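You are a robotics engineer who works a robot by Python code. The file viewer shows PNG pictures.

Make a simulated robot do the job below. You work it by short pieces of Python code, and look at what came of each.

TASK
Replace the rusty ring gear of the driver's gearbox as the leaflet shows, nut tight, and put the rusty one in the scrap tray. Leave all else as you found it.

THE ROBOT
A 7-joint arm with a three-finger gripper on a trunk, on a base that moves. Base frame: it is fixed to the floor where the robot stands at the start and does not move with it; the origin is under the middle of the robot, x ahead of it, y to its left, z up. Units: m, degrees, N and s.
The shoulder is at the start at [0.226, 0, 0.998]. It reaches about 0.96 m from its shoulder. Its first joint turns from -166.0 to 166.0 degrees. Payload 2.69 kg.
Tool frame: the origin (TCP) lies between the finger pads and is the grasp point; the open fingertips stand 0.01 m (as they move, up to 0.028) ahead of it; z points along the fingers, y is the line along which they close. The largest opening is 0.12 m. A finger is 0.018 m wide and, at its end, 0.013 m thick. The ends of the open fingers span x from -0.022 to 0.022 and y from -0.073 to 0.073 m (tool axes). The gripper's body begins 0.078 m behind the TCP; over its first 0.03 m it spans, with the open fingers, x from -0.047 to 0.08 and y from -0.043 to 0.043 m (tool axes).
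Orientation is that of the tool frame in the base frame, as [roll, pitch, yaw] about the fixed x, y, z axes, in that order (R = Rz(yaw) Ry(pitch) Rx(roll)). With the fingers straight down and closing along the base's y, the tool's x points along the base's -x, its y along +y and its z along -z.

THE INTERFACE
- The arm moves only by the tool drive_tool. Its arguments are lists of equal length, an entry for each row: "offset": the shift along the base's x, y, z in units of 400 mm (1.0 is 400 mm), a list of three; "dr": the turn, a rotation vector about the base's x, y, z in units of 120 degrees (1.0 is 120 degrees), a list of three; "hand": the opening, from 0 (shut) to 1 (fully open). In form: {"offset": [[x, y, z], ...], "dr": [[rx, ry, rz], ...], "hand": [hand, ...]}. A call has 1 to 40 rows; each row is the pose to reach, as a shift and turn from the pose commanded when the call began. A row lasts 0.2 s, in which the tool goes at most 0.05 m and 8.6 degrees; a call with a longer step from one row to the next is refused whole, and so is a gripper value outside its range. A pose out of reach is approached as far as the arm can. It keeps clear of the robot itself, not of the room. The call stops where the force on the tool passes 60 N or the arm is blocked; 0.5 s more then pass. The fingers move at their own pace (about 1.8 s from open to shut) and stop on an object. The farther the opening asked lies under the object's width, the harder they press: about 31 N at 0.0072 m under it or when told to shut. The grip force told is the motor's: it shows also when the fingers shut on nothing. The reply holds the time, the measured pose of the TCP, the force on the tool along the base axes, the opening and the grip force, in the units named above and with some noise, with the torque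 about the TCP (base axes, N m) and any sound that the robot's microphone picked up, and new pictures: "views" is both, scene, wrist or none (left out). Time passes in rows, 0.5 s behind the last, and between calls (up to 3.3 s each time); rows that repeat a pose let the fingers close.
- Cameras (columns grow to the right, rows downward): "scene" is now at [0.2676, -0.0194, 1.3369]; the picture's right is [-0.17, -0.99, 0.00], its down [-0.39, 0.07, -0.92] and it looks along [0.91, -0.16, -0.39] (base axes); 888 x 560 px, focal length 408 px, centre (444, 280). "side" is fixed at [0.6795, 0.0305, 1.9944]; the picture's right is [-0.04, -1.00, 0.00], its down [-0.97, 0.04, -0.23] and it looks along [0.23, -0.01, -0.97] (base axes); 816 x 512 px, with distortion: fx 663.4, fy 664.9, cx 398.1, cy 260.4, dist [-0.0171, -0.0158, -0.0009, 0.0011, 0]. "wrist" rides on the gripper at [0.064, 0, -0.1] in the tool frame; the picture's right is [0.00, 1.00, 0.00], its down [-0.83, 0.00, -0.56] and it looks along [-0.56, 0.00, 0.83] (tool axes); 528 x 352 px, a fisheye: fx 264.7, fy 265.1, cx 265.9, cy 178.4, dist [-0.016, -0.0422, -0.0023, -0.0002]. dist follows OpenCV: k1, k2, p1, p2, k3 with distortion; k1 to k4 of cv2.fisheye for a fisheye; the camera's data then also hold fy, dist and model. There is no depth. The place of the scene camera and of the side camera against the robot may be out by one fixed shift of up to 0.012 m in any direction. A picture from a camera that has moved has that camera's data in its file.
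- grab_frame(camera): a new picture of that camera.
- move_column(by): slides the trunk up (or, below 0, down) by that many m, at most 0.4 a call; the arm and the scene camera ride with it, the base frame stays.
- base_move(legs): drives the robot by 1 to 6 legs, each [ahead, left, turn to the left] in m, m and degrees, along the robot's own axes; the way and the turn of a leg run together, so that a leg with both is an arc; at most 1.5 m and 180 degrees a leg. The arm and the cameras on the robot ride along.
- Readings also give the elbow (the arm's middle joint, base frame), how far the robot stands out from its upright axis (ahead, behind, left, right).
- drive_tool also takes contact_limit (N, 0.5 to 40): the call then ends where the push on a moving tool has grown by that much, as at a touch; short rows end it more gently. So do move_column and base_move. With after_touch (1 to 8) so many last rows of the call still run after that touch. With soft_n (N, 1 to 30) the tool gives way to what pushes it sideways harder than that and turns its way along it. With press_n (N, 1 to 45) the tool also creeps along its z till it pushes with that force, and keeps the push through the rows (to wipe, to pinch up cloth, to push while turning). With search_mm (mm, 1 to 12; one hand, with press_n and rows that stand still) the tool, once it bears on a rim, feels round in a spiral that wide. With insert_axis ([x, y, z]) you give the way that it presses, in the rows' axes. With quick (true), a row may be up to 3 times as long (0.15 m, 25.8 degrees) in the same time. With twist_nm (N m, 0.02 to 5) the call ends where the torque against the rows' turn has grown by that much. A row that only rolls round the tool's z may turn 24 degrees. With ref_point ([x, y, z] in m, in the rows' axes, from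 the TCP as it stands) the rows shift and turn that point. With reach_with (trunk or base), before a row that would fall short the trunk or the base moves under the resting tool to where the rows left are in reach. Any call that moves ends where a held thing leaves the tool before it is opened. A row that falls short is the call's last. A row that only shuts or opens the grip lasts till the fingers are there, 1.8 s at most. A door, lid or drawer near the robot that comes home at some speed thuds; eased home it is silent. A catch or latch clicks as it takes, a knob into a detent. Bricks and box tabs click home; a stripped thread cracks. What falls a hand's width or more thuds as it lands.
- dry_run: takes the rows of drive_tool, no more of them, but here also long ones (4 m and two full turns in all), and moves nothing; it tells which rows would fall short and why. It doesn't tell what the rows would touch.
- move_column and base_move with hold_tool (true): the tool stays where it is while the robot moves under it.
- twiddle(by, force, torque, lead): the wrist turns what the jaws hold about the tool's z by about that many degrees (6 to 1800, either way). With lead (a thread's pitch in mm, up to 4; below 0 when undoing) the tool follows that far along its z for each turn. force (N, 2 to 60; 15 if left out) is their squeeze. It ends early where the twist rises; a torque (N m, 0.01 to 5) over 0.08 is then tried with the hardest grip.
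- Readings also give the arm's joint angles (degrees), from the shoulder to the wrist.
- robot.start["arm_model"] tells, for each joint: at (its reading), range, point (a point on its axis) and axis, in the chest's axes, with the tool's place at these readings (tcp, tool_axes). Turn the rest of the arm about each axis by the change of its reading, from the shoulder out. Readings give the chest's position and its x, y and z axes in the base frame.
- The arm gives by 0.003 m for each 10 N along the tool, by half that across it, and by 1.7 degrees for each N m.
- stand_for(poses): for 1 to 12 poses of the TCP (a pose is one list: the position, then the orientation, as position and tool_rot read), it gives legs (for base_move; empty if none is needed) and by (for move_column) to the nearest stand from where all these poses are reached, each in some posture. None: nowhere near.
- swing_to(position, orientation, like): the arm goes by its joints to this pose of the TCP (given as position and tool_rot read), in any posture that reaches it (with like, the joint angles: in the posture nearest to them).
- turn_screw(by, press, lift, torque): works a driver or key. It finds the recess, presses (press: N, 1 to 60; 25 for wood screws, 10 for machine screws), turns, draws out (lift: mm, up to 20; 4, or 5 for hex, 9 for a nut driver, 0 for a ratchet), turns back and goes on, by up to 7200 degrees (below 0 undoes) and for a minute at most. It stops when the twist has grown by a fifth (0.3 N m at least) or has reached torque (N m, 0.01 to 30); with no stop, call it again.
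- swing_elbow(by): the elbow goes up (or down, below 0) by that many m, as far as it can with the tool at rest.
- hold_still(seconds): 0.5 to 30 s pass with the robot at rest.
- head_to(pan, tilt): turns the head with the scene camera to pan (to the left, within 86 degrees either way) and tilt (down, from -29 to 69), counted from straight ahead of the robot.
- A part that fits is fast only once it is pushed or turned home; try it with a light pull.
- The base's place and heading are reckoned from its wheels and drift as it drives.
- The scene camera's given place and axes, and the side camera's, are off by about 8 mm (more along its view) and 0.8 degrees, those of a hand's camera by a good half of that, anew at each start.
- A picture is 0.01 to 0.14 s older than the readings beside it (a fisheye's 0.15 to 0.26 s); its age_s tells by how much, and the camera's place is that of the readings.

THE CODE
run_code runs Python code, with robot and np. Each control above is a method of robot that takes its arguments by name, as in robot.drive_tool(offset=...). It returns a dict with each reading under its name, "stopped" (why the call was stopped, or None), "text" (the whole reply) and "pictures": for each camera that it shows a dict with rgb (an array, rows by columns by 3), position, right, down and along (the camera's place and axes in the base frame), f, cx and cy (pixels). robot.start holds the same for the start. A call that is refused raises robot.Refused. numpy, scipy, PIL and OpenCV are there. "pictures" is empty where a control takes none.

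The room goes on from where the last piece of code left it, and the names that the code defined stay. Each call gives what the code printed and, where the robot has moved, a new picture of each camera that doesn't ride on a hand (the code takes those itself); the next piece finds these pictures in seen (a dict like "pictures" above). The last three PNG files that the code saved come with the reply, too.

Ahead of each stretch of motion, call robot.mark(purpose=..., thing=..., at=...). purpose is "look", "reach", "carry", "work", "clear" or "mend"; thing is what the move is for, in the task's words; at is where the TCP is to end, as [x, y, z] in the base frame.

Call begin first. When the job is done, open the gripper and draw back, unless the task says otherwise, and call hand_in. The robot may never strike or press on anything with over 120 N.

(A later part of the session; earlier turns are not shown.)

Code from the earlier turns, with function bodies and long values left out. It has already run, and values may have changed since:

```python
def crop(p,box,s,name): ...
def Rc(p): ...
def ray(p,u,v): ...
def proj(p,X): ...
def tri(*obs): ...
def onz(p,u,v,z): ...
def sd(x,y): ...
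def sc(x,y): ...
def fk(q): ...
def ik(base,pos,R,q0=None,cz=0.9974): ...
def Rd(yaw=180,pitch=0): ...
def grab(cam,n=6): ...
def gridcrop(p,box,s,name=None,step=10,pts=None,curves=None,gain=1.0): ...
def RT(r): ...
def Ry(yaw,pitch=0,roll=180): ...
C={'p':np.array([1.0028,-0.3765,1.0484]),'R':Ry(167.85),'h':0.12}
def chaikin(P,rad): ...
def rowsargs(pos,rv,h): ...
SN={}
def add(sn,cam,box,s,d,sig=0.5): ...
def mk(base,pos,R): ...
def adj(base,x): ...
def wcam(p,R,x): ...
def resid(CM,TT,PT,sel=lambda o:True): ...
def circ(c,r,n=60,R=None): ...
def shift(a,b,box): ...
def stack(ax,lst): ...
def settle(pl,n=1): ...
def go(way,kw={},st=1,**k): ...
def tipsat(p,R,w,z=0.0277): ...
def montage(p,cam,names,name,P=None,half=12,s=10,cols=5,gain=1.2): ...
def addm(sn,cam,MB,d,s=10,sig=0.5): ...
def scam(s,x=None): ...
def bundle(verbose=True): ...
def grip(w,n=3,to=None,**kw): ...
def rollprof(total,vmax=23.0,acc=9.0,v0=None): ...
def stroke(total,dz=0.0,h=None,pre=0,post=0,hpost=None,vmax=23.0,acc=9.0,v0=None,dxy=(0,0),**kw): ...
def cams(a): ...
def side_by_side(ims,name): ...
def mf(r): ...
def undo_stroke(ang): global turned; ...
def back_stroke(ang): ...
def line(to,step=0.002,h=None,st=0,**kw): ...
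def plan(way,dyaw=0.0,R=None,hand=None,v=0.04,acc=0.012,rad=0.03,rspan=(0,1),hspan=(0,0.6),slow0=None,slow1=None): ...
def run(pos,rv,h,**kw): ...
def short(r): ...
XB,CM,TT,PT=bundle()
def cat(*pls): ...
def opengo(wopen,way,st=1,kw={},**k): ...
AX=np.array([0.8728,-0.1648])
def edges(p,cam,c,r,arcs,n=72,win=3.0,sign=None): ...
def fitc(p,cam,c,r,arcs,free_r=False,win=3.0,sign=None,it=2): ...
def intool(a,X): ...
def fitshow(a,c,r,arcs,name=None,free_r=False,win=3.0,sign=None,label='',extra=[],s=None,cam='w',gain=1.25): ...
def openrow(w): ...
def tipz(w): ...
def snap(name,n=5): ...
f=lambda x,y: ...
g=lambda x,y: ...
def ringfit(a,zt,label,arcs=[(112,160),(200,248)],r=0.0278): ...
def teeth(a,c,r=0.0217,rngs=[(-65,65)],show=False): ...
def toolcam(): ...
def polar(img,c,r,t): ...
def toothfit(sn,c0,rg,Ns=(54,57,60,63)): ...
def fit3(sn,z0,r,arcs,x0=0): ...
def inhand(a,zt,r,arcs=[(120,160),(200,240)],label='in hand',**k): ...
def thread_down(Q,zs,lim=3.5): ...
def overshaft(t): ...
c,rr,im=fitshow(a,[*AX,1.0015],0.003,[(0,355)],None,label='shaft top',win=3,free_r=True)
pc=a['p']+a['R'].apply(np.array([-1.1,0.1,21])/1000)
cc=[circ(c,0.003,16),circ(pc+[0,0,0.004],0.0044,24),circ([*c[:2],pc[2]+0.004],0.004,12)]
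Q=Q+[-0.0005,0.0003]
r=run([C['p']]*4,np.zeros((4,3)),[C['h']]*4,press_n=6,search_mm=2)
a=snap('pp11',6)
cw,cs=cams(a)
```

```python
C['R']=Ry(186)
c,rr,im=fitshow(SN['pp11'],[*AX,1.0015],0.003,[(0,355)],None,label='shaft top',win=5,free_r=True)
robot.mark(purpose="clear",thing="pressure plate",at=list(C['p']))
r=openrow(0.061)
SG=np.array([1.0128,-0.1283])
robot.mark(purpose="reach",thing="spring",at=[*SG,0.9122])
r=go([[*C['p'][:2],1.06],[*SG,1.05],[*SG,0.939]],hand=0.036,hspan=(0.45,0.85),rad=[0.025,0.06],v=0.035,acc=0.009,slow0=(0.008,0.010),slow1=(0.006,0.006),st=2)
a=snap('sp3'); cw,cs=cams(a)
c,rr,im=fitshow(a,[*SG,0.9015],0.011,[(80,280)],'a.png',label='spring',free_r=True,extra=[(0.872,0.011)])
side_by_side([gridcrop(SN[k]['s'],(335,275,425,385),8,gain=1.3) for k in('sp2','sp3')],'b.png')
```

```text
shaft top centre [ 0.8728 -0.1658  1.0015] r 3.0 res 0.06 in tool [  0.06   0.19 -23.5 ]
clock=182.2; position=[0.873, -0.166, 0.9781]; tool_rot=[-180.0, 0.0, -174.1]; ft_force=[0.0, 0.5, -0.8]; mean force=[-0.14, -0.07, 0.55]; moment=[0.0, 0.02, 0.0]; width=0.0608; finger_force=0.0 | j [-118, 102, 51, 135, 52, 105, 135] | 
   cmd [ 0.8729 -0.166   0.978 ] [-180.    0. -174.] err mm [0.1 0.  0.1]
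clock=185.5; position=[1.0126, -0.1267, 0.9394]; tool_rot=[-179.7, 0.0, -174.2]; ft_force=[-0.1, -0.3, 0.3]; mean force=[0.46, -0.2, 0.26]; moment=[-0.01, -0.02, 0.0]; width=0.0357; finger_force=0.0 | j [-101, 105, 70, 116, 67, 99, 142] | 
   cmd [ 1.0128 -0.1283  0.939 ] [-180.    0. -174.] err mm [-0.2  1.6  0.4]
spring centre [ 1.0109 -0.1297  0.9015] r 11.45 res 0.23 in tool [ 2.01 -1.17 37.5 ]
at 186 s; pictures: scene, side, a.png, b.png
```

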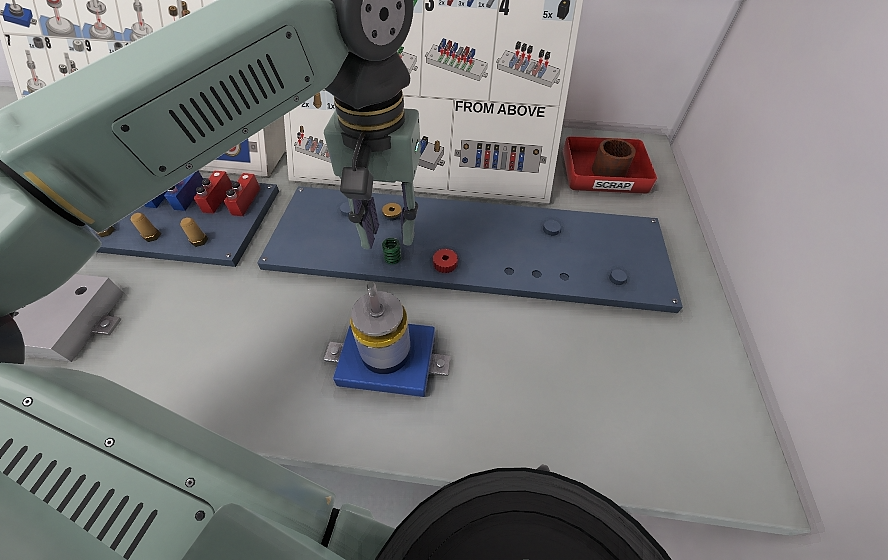

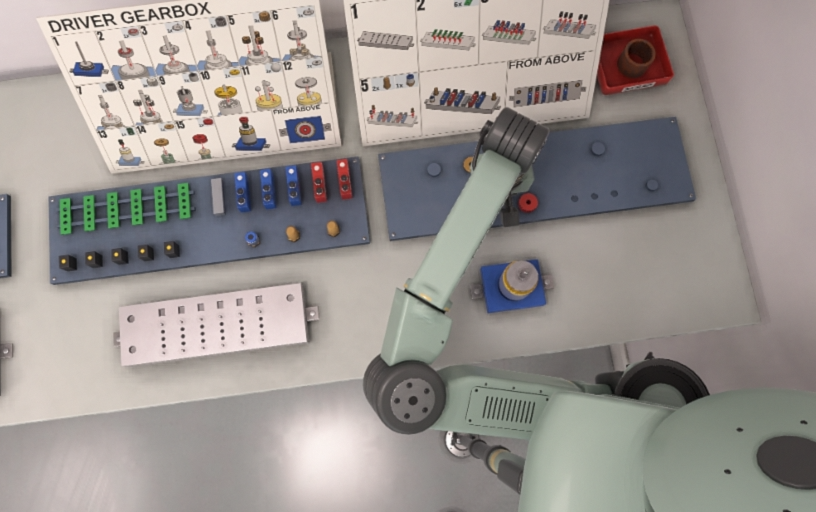

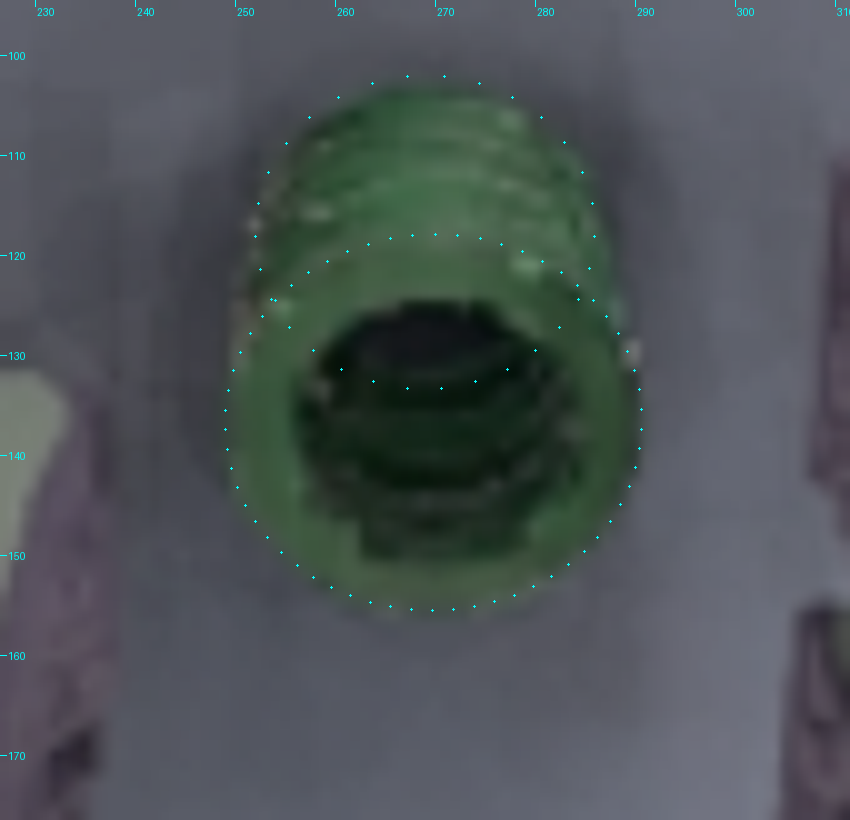

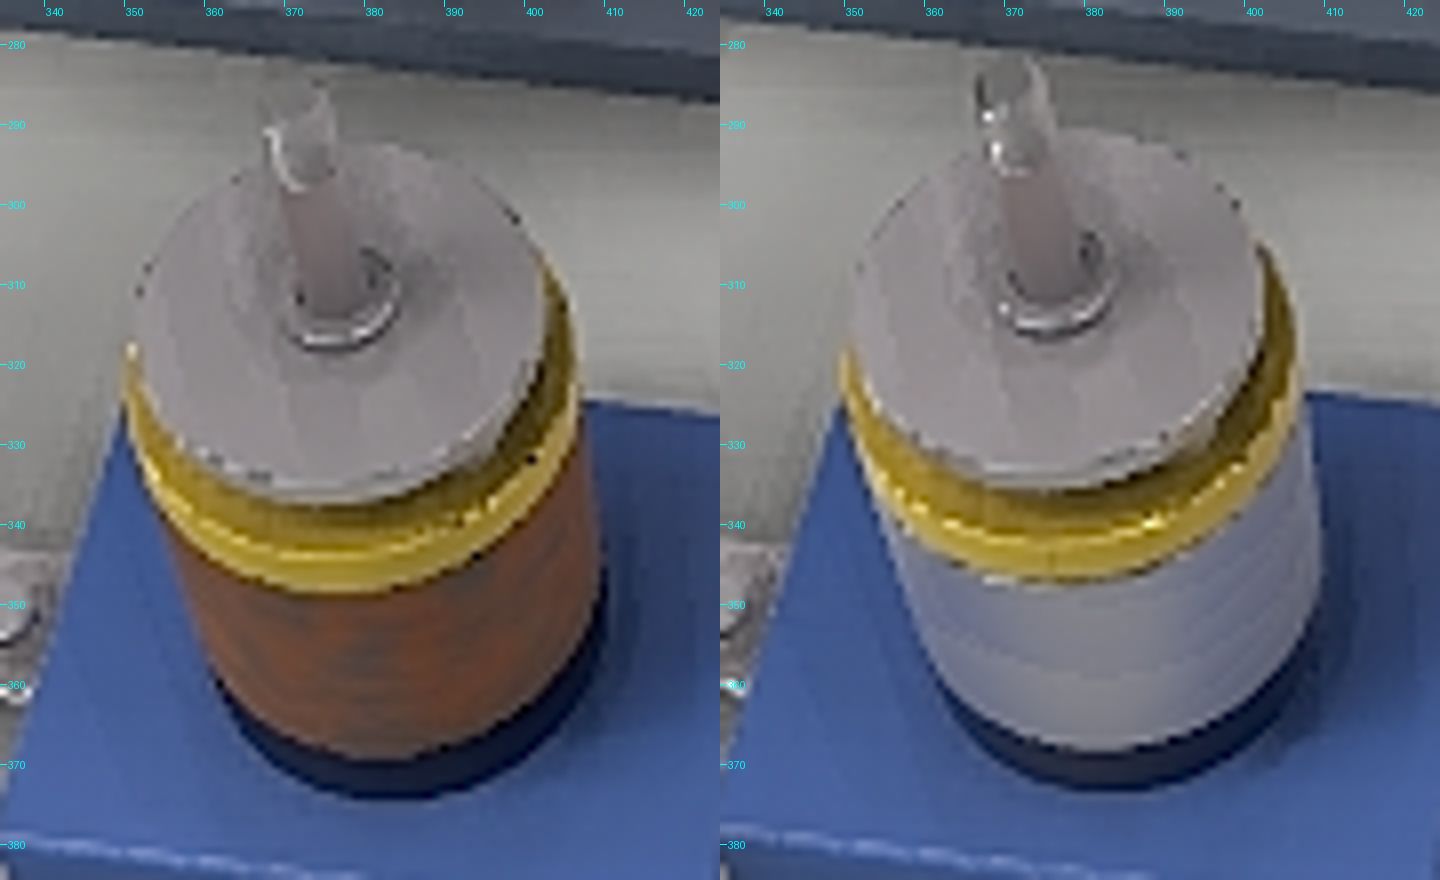

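```python
C['p']=C['p']+[0,0.0009,0]
SG=C['p'][:2]+[-0.0011,-0.0014]
robot.mark(purpose="reach",thing="spring",at=[*SG,0.9122])
r=go([[*SG,0.9122]],v=0.009,acc=0.005,st=0)
r=grip(0.017,n=3)
a=snap('sp4'); 
t0,im0=inhand(SN['sp1'],0.0104,0.011,arcs=[(110,150),(210,250)],label='ref',s=7); t1,im=inhand(a,0.0104,0.011,arcs=[(110,250)],s=7)
assert r['finger_force']>6 and r['width']>0.018
Q=np.array([0.8728,-0.1650])
robot.mark(purpose="carry",thing="spring",at=[*Q,0.998])
r=go([[*SG,1.072],[*Q,1.072],[*Q,1.047]],rad=[0.06,0.016],v=0.033,acc=0.008,slow0=(0.004,0.006),slow1=(0.008,0.006),st=1)
a=snap('sp5',6); cw,cs=cams(a)
t2,im2=inhand(a,0.0104,0.011,arcs=[(110,250)],s=7)
side_by_side([im0,im,im2],'c.png')
gridcrop(a['w'],(195,30,355,210),6,'a.png',gain=1.3,curves=[proj(cw,circ([*AX,1.0015],0.003,16)),proj(cw,circ([*AX,0.9576],0.025))],pts=proj(cw,[PT[k] for k in('bFL','bFR','cL','cR')]))
gridcrop(a['s'],(325,215,425,345),8,'b.png',gain=1.3,curves=[proj(cs,circ([*AX,1.0015],0.003,16)),proj(cs,circ(a['p']-[0,0,0.0404],0.011))])
```

```text
clock=186.8; position=[1.0125, -0.1281, 0.9118]; tool_rot=[-179.7, -0.1, -174.2]; ft_force=[-0.3, -0.8, -0.2]; moment=[-0.02, 0.03, -0.02]; width=0.0357; finger_force=0.1 | j [-102, 103, 73, 119, 69, 97, 141] | 
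   cmd [ 1.0117 -0.1288  0.9122] [-180.    0. -174.] err mm [ 0.8  0.7 -0.4]
clock=188.0; position=[1.0121, -0.1282, 0.9118]; tool_rot=[-179.8, 0.0, -174.1]; ft_force=[0.0, -0.2, 0.6]; mean force=[-0.06, -0.11, 0.1]; moment=[0.03, -0.02, 0.04]; width=0.0216; finger_force=14.8 | j [-102, 103, 73, 119, 69, 97, 141] | 
   cmd [ 1.0117 -0.1288  0.9122] [-180.    0. -174.] err mm [ 0.4  0.6 -0.4]
ref centre [ 0.8738 -0.1648  0.9876] r 11.0 res 0.06 in tool [-1.04 -0.09 10.4 ]
in hand centre [ 1.0111 -0.1288  0.9018] r 11.0 res 0.24 in tool [ 0.57  0.02 10.4 ]
clock=191.2; position=[0.8725, -0.1641, 1.0483]; tool_rot=[-179.7, -0.1, -174.2]; ft_force=[0.0, 0.4, 0.6]; moment=[0.01, 0.0, 0.01]; width=0.0216; finger_force=15.0 | j [-116, 107, 44, 126, 45, 110, 136] | 
   cmd [ 0.8728 -0.165   1.047 ] [-180.    0. -174.] err mm [-0.3  0.9  1.3]
in hand centre [ 0.8723 -0.165   1.0366] r 11.0 res 0.06 in tool [ 0.52  0.1  10.4 ]
at 191 s; pictures: scene, side, c.png, a.png, b.png
```

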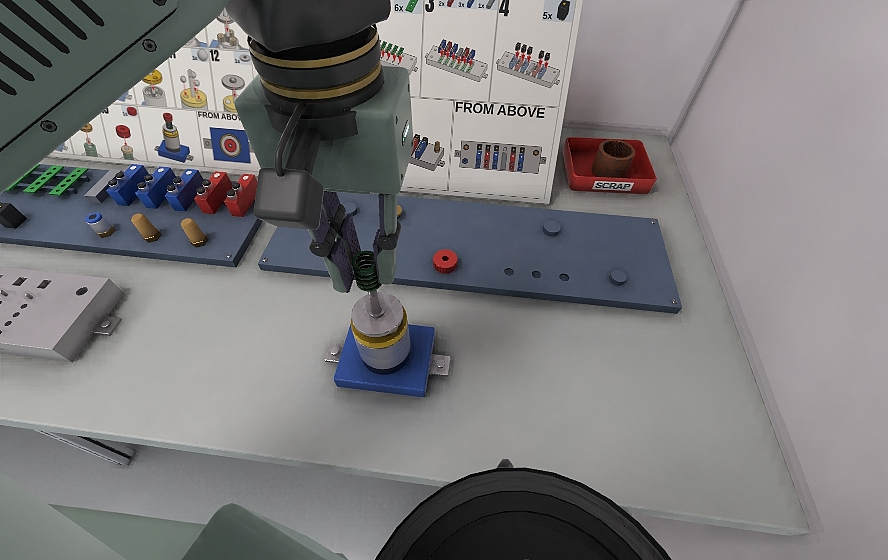

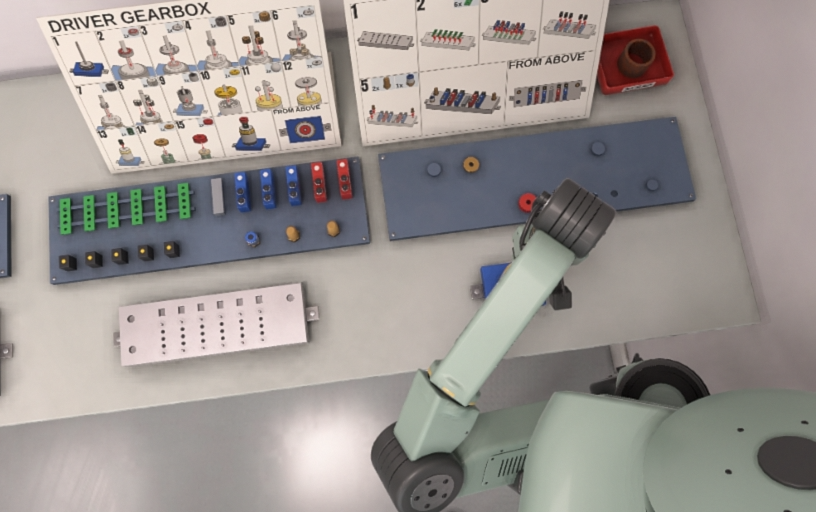

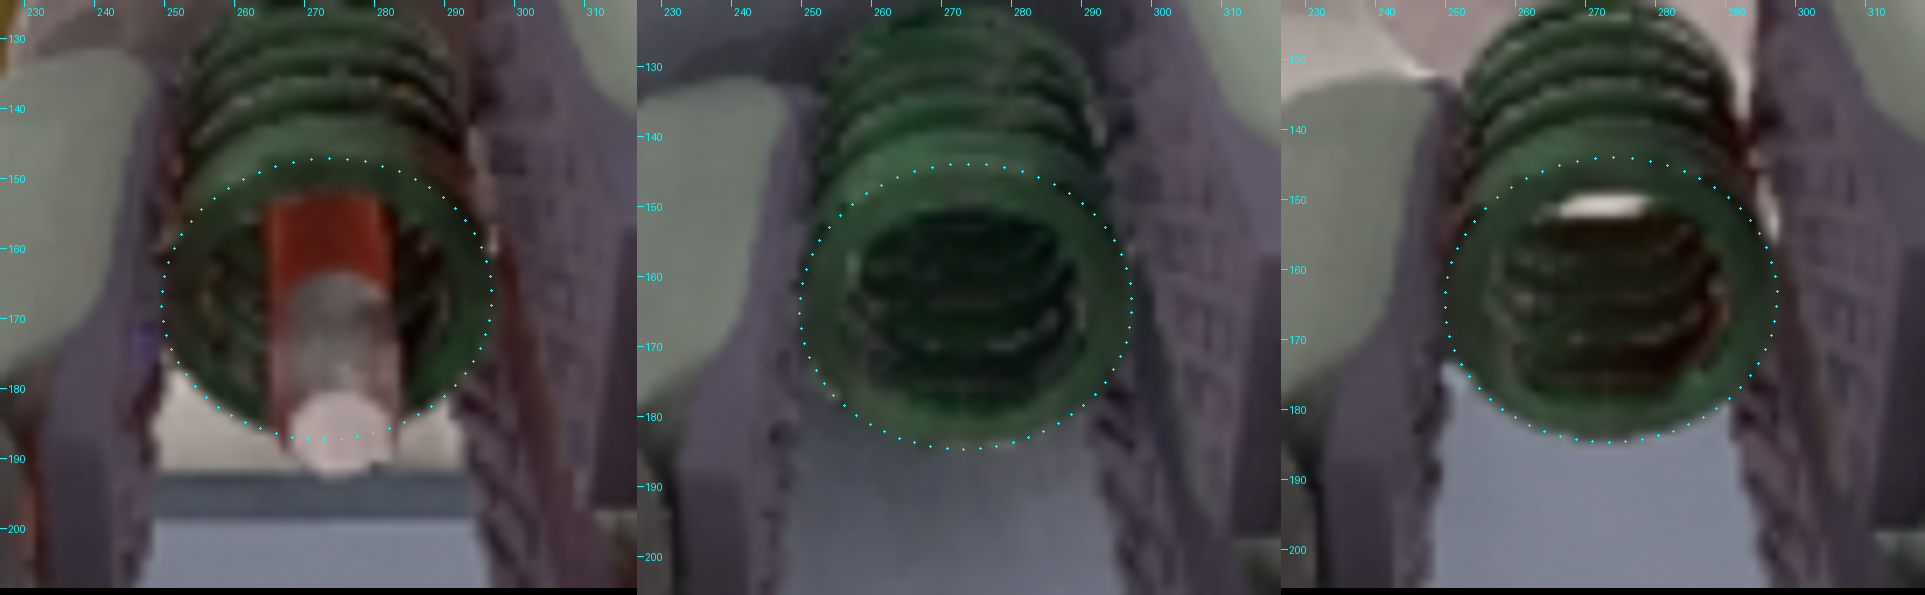

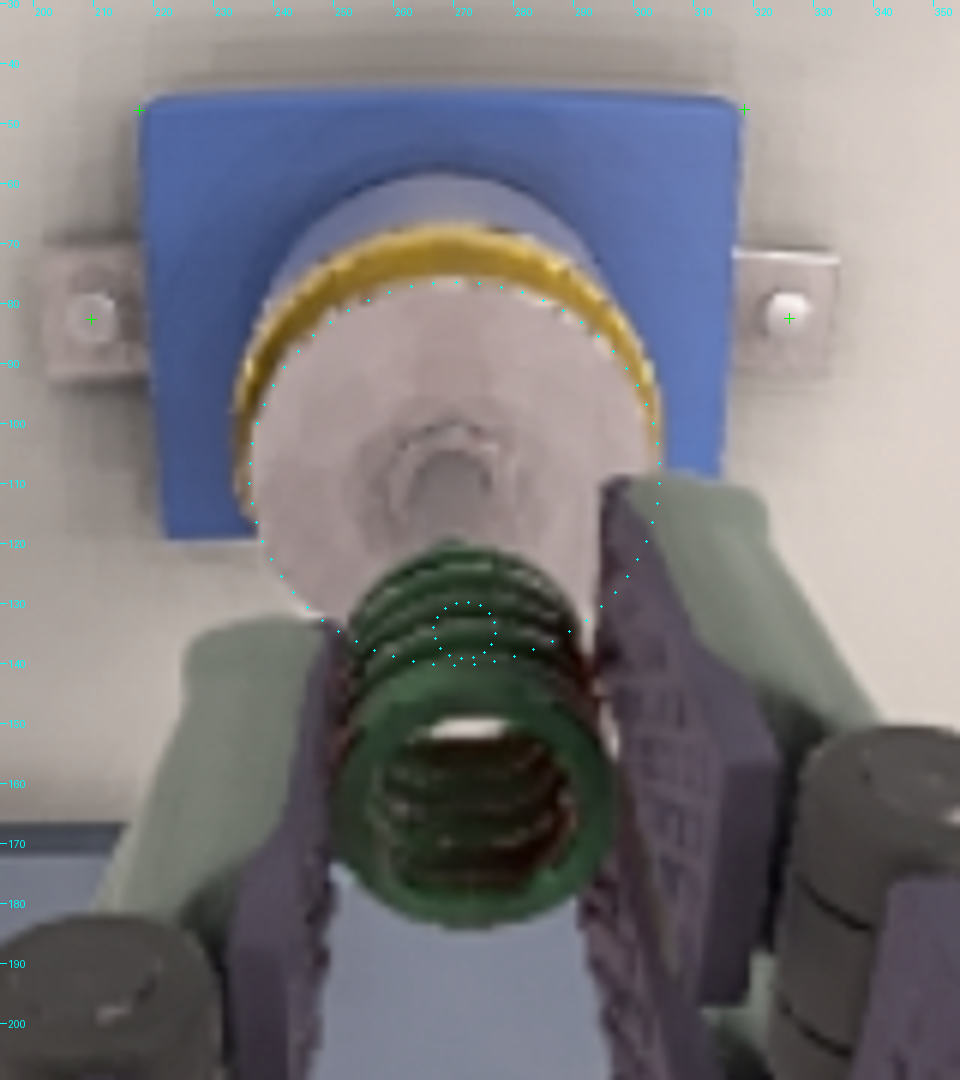

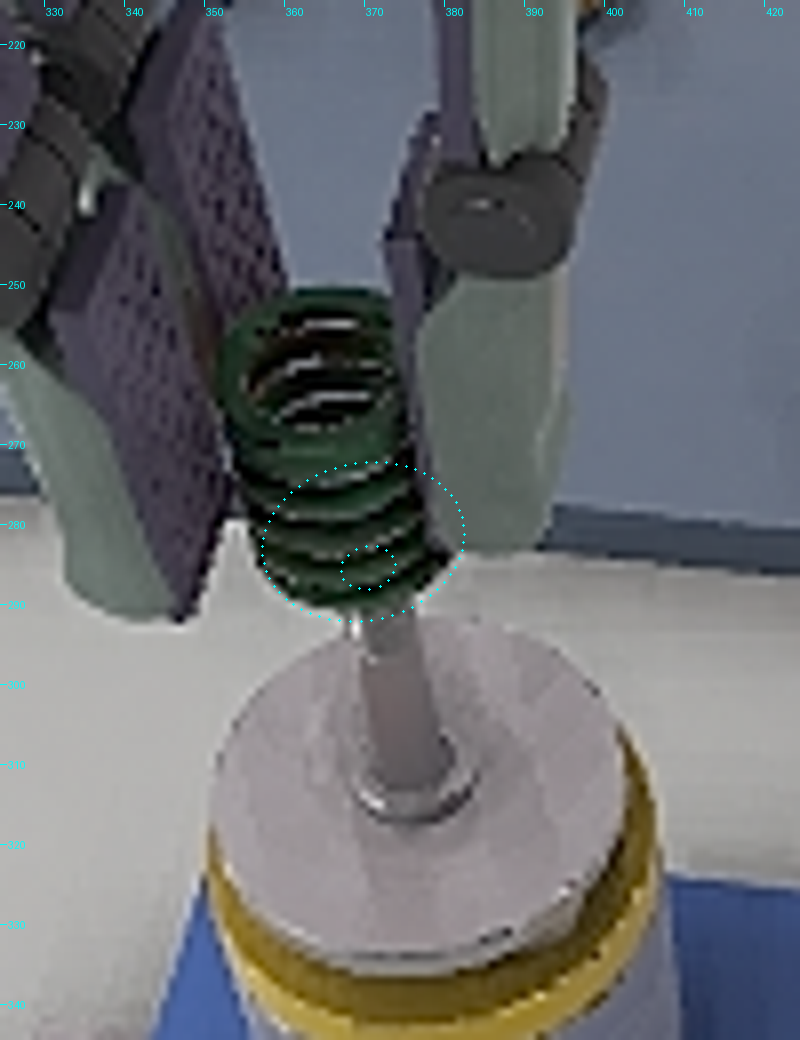

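```python
import inspect
robot.mark(purpose='carry',thing='spring',at=[0.8728,-0.1653,0.998])
Q=np.array([0.8727,-0.1653])
zs=np.r_[np.arange(1.043,1.0065,-0.004),1.005,1.0035,1.002,1.0005,0.9993,0.9982]
r=thread_down(Q,zs,lim=3.5)
print(r['text'])
a=snap('sp6')
side_by_side([crop(SN['sp1']['s'],(335,275,425,385),5),crop(a['s'],(335,275,425,385),5)],'a.png') if False else None
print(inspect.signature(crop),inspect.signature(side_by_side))
```

```text
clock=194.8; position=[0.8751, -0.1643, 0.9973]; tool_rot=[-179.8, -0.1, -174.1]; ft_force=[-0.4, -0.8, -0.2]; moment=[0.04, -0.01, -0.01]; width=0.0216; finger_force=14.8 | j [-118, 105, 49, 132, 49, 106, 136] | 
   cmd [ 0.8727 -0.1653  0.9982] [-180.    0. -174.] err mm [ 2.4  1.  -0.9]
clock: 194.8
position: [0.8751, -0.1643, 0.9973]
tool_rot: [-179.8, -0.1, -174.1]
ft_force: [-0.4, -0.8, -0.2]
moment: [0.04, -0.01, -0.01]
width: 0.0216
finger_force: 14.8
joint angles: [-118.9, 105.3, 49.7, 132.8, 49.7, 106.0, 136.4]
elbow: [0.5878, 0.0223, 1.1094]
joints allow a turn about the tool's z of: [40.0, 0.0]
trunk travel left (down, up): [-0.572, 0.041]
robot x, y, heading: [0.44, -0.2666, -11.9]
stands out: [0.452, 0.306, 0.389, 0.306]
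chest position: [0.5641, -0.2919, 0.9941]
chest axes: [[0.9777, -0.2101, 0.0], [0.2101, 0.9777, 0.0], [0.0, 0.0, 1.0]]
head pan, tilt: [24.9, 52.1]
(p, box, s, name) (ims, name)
at 195 s; pictures: scene, side
```

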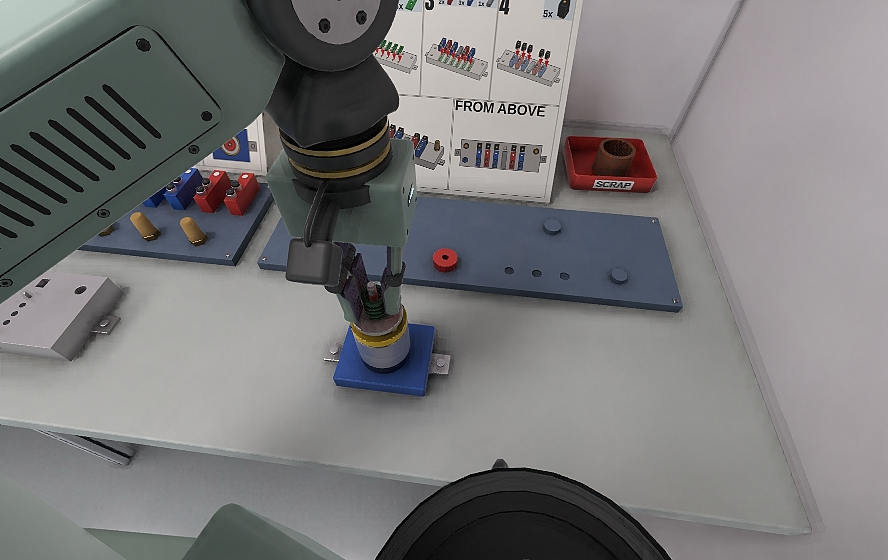

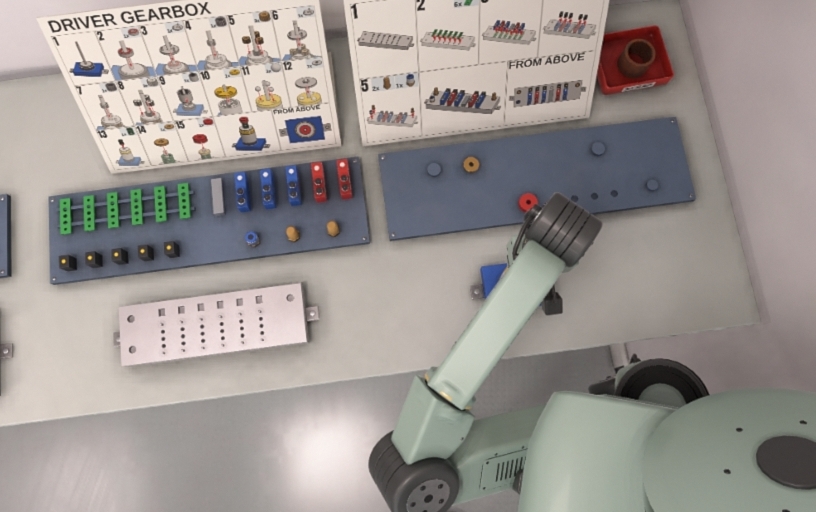

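```python
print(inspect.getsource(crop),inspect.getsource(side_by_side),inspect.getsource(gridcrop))
for k in ['sp0','sp1','sp6']: print(k,SN[k]['p'],SN[k]['h'])
from PIL import Image
def cmp(names,cam,box,s,fn):
    ims=[Image.fromarray(np.clip(SN[k][cam]['rgb'],0,255).astype('uint8')).crop(box).resize(((box[2]-box[0])*s,(box[3]-box[1])*s),Image.BICUBIC) for k in names]
    W=sum(i.width for i in ims); o=Image.new('RGB',(W,ims[0].height)); x=0
    for i in ims: o.paste(i,(x,0)); x+=i.width
    o.save(fn)
cmp(['sp1','sp6'],'s',(335,265,425,375),7,'a.png')
cmp(['sp1','sp6'],'w',(195,80,345,245),5,'b.png')
```

```text
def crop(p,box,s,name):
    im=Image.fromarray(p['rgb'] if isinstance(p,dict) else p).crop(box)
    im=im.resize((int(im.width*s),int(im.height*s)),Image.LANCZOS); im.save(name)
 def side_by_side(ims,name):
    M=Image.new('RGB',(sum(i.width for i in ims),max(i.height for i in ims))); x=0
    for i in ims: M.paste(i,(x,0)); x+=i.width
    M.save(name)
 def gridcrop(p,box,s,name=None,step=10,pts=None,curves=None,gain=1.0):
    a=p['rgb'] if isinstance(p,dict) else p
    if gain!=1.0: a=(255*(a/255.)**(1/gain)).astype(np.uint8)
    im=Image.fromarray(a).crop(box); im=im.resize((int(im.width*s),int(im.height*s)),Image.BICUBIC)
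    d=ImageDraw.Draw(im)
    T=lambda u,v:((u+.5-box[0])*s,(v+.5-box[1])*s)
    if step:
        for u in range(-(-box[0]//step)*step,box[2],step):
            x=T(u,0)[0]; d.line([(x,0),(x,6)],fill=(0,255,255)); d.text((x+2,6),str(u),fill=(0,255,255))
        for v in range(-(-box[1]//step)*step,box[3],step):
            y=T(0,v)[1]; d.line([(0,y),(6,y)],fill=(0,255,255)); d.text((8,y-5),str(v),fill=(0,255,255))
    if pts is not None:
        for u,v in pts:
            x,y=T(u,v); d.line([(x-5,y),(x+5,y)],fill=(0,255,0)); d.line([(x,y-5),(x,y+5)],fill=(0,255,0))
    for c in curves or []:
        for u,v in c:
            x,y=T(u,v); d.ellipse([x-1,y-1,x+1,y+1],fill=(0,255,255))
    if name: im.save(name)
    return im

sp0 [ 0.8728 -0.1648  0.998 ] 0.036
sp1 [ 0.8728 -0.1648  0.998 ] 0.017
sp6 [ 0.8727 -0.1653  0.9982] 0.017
at 195 s; pictures: a.png, b.png
```

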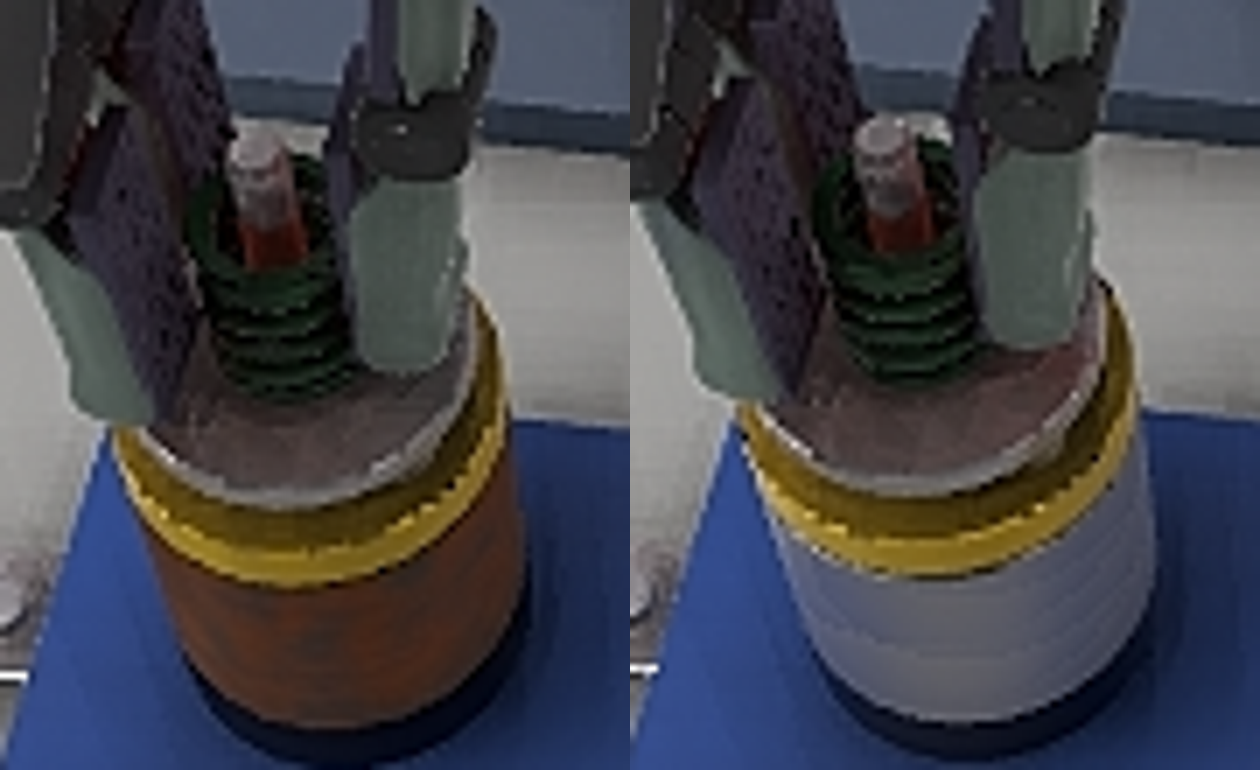

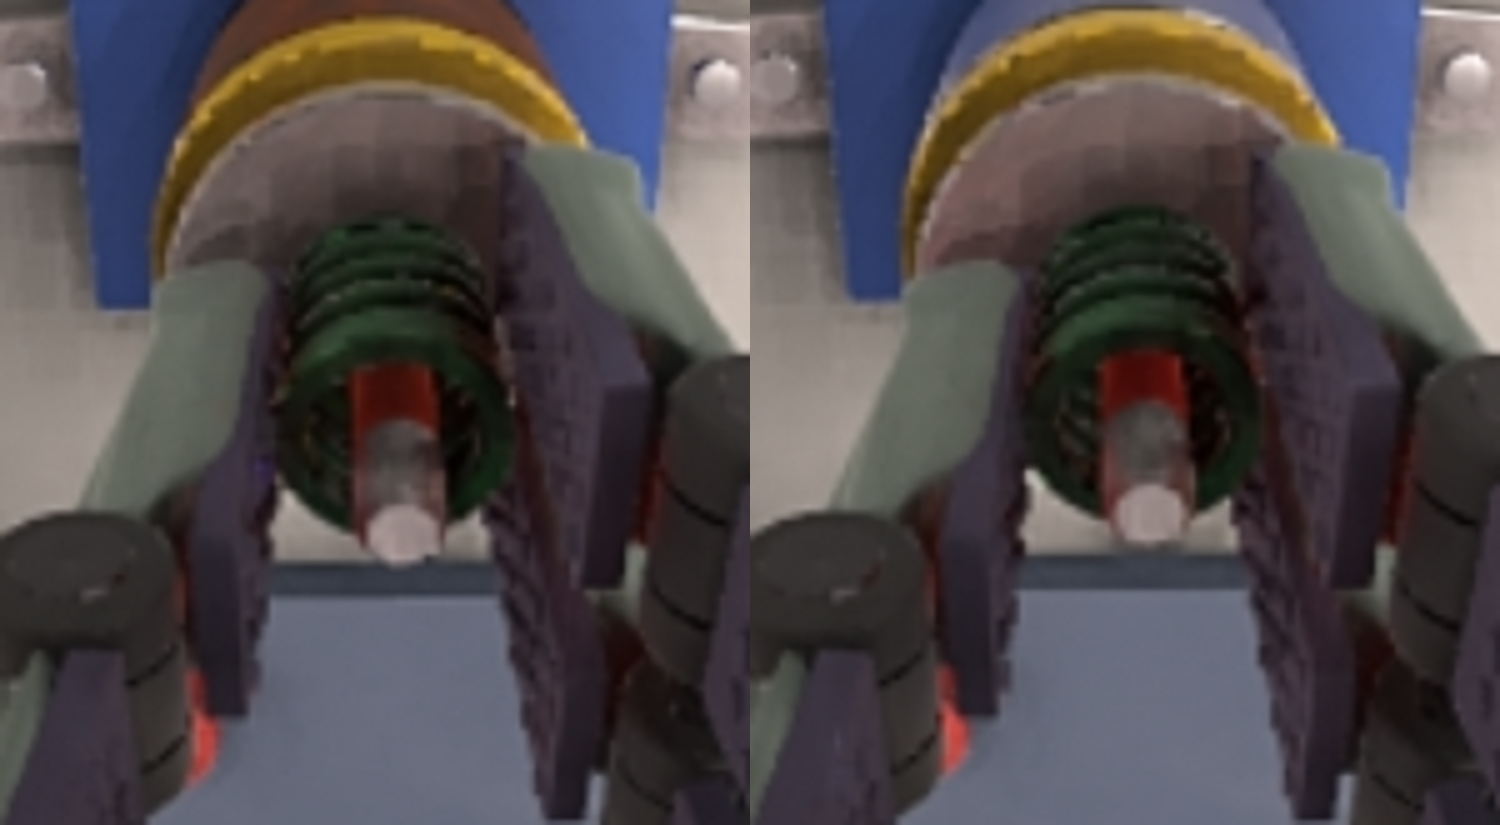

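```python
ims=[]
for k in ['sp1','sp6']:
    a=SN[k]; w,s=cams(a)
    print(k,'wrist cam',np.round(w['position'],4),'scene',np.round(s['position'],4))
    cur=[proj(w,circ([AX[0],AX[1],0.9876],0.0115)),proj(w,circ([AX[0],AX[1],0.9576],0.0115)),proj(w,circ([AX[0],AX[1],1.0015],0.003))]
    ims.append(gridcrop(w,(235,110,315,200),8,curves=cur,gain=1.5))
side_by_side(ims,'a.png')
```

```text
sp1 wrist cam [ 0.8095 -0.1755  1.0922] scene [ 0.6756 -0.2757  1.2931]
sp6 wrist cam [ 0.8094 -0.176   1.0924] scene [ 0.6756 -0.2757  1.2902]
at 195 s; pictures: a.png
```

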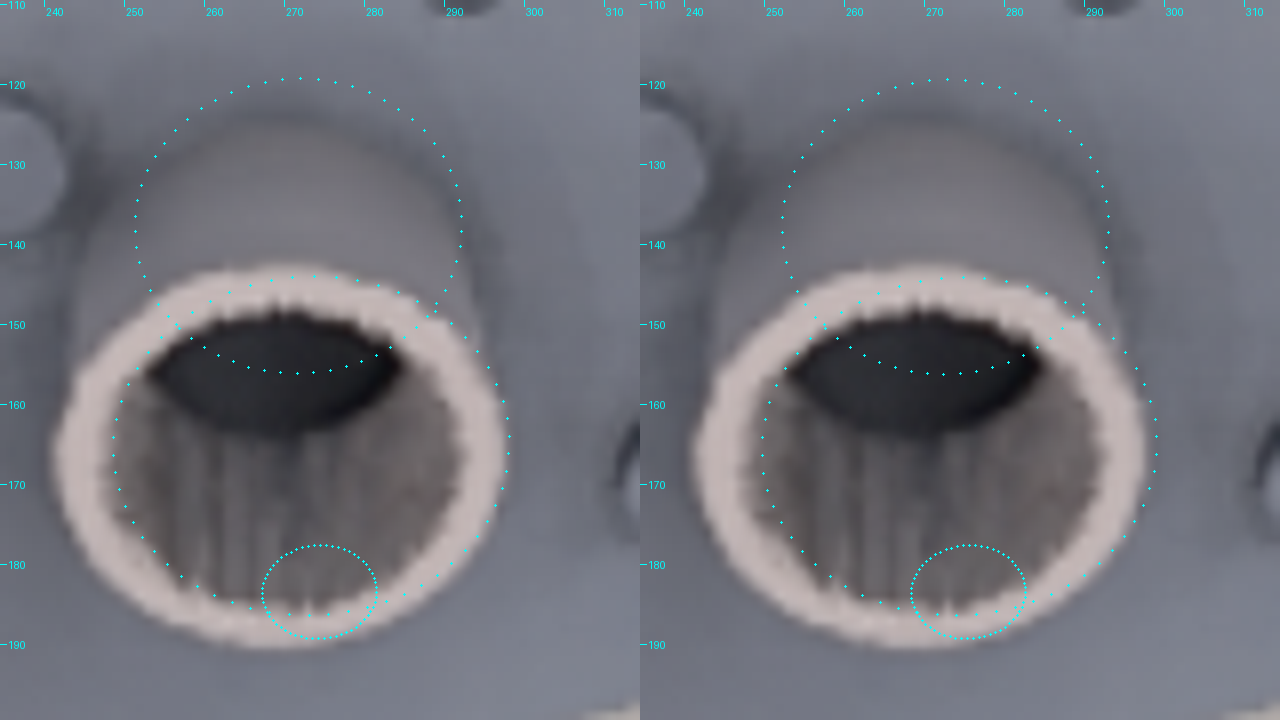

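```python
ims=[]
for k in ['sp1','sp6']:
    a=SN[k]; w,s=cams(a)
    cur=[proj(w,circ([AX[0],AX[1],0.9876],0.011)),proj(w,circ([AX[0],AX[1],0.9576],0.011)),proj(w,circ([AX[0],AX[1],1.0015],0.003))]
    ims.append(gridcrop(a['w'],(235,110,315,200),8,curves=cur,gain=1.6))
side_by_side(ims,'a.png')
ims=[]
for k in ['sp1','sp6']:
    a=SN[k]; w,s=cams(a)
    cur=[proj(s,circ([AX[0],AX[1],0.9876],0.011,24)),proj(s,circ([AX[0],AX[1],0.9576],0.011,24)),proj(s,circ([AX[0],AX[1],1.0015],0.003,12))]
    ims.append(gridcrop(a['s'],(350,275,400,335),12,curves=cur,gain=1.6))
side_by_side(ims,'b.png')
```

```text
at 195 s; pictures: a.png, b.png
```

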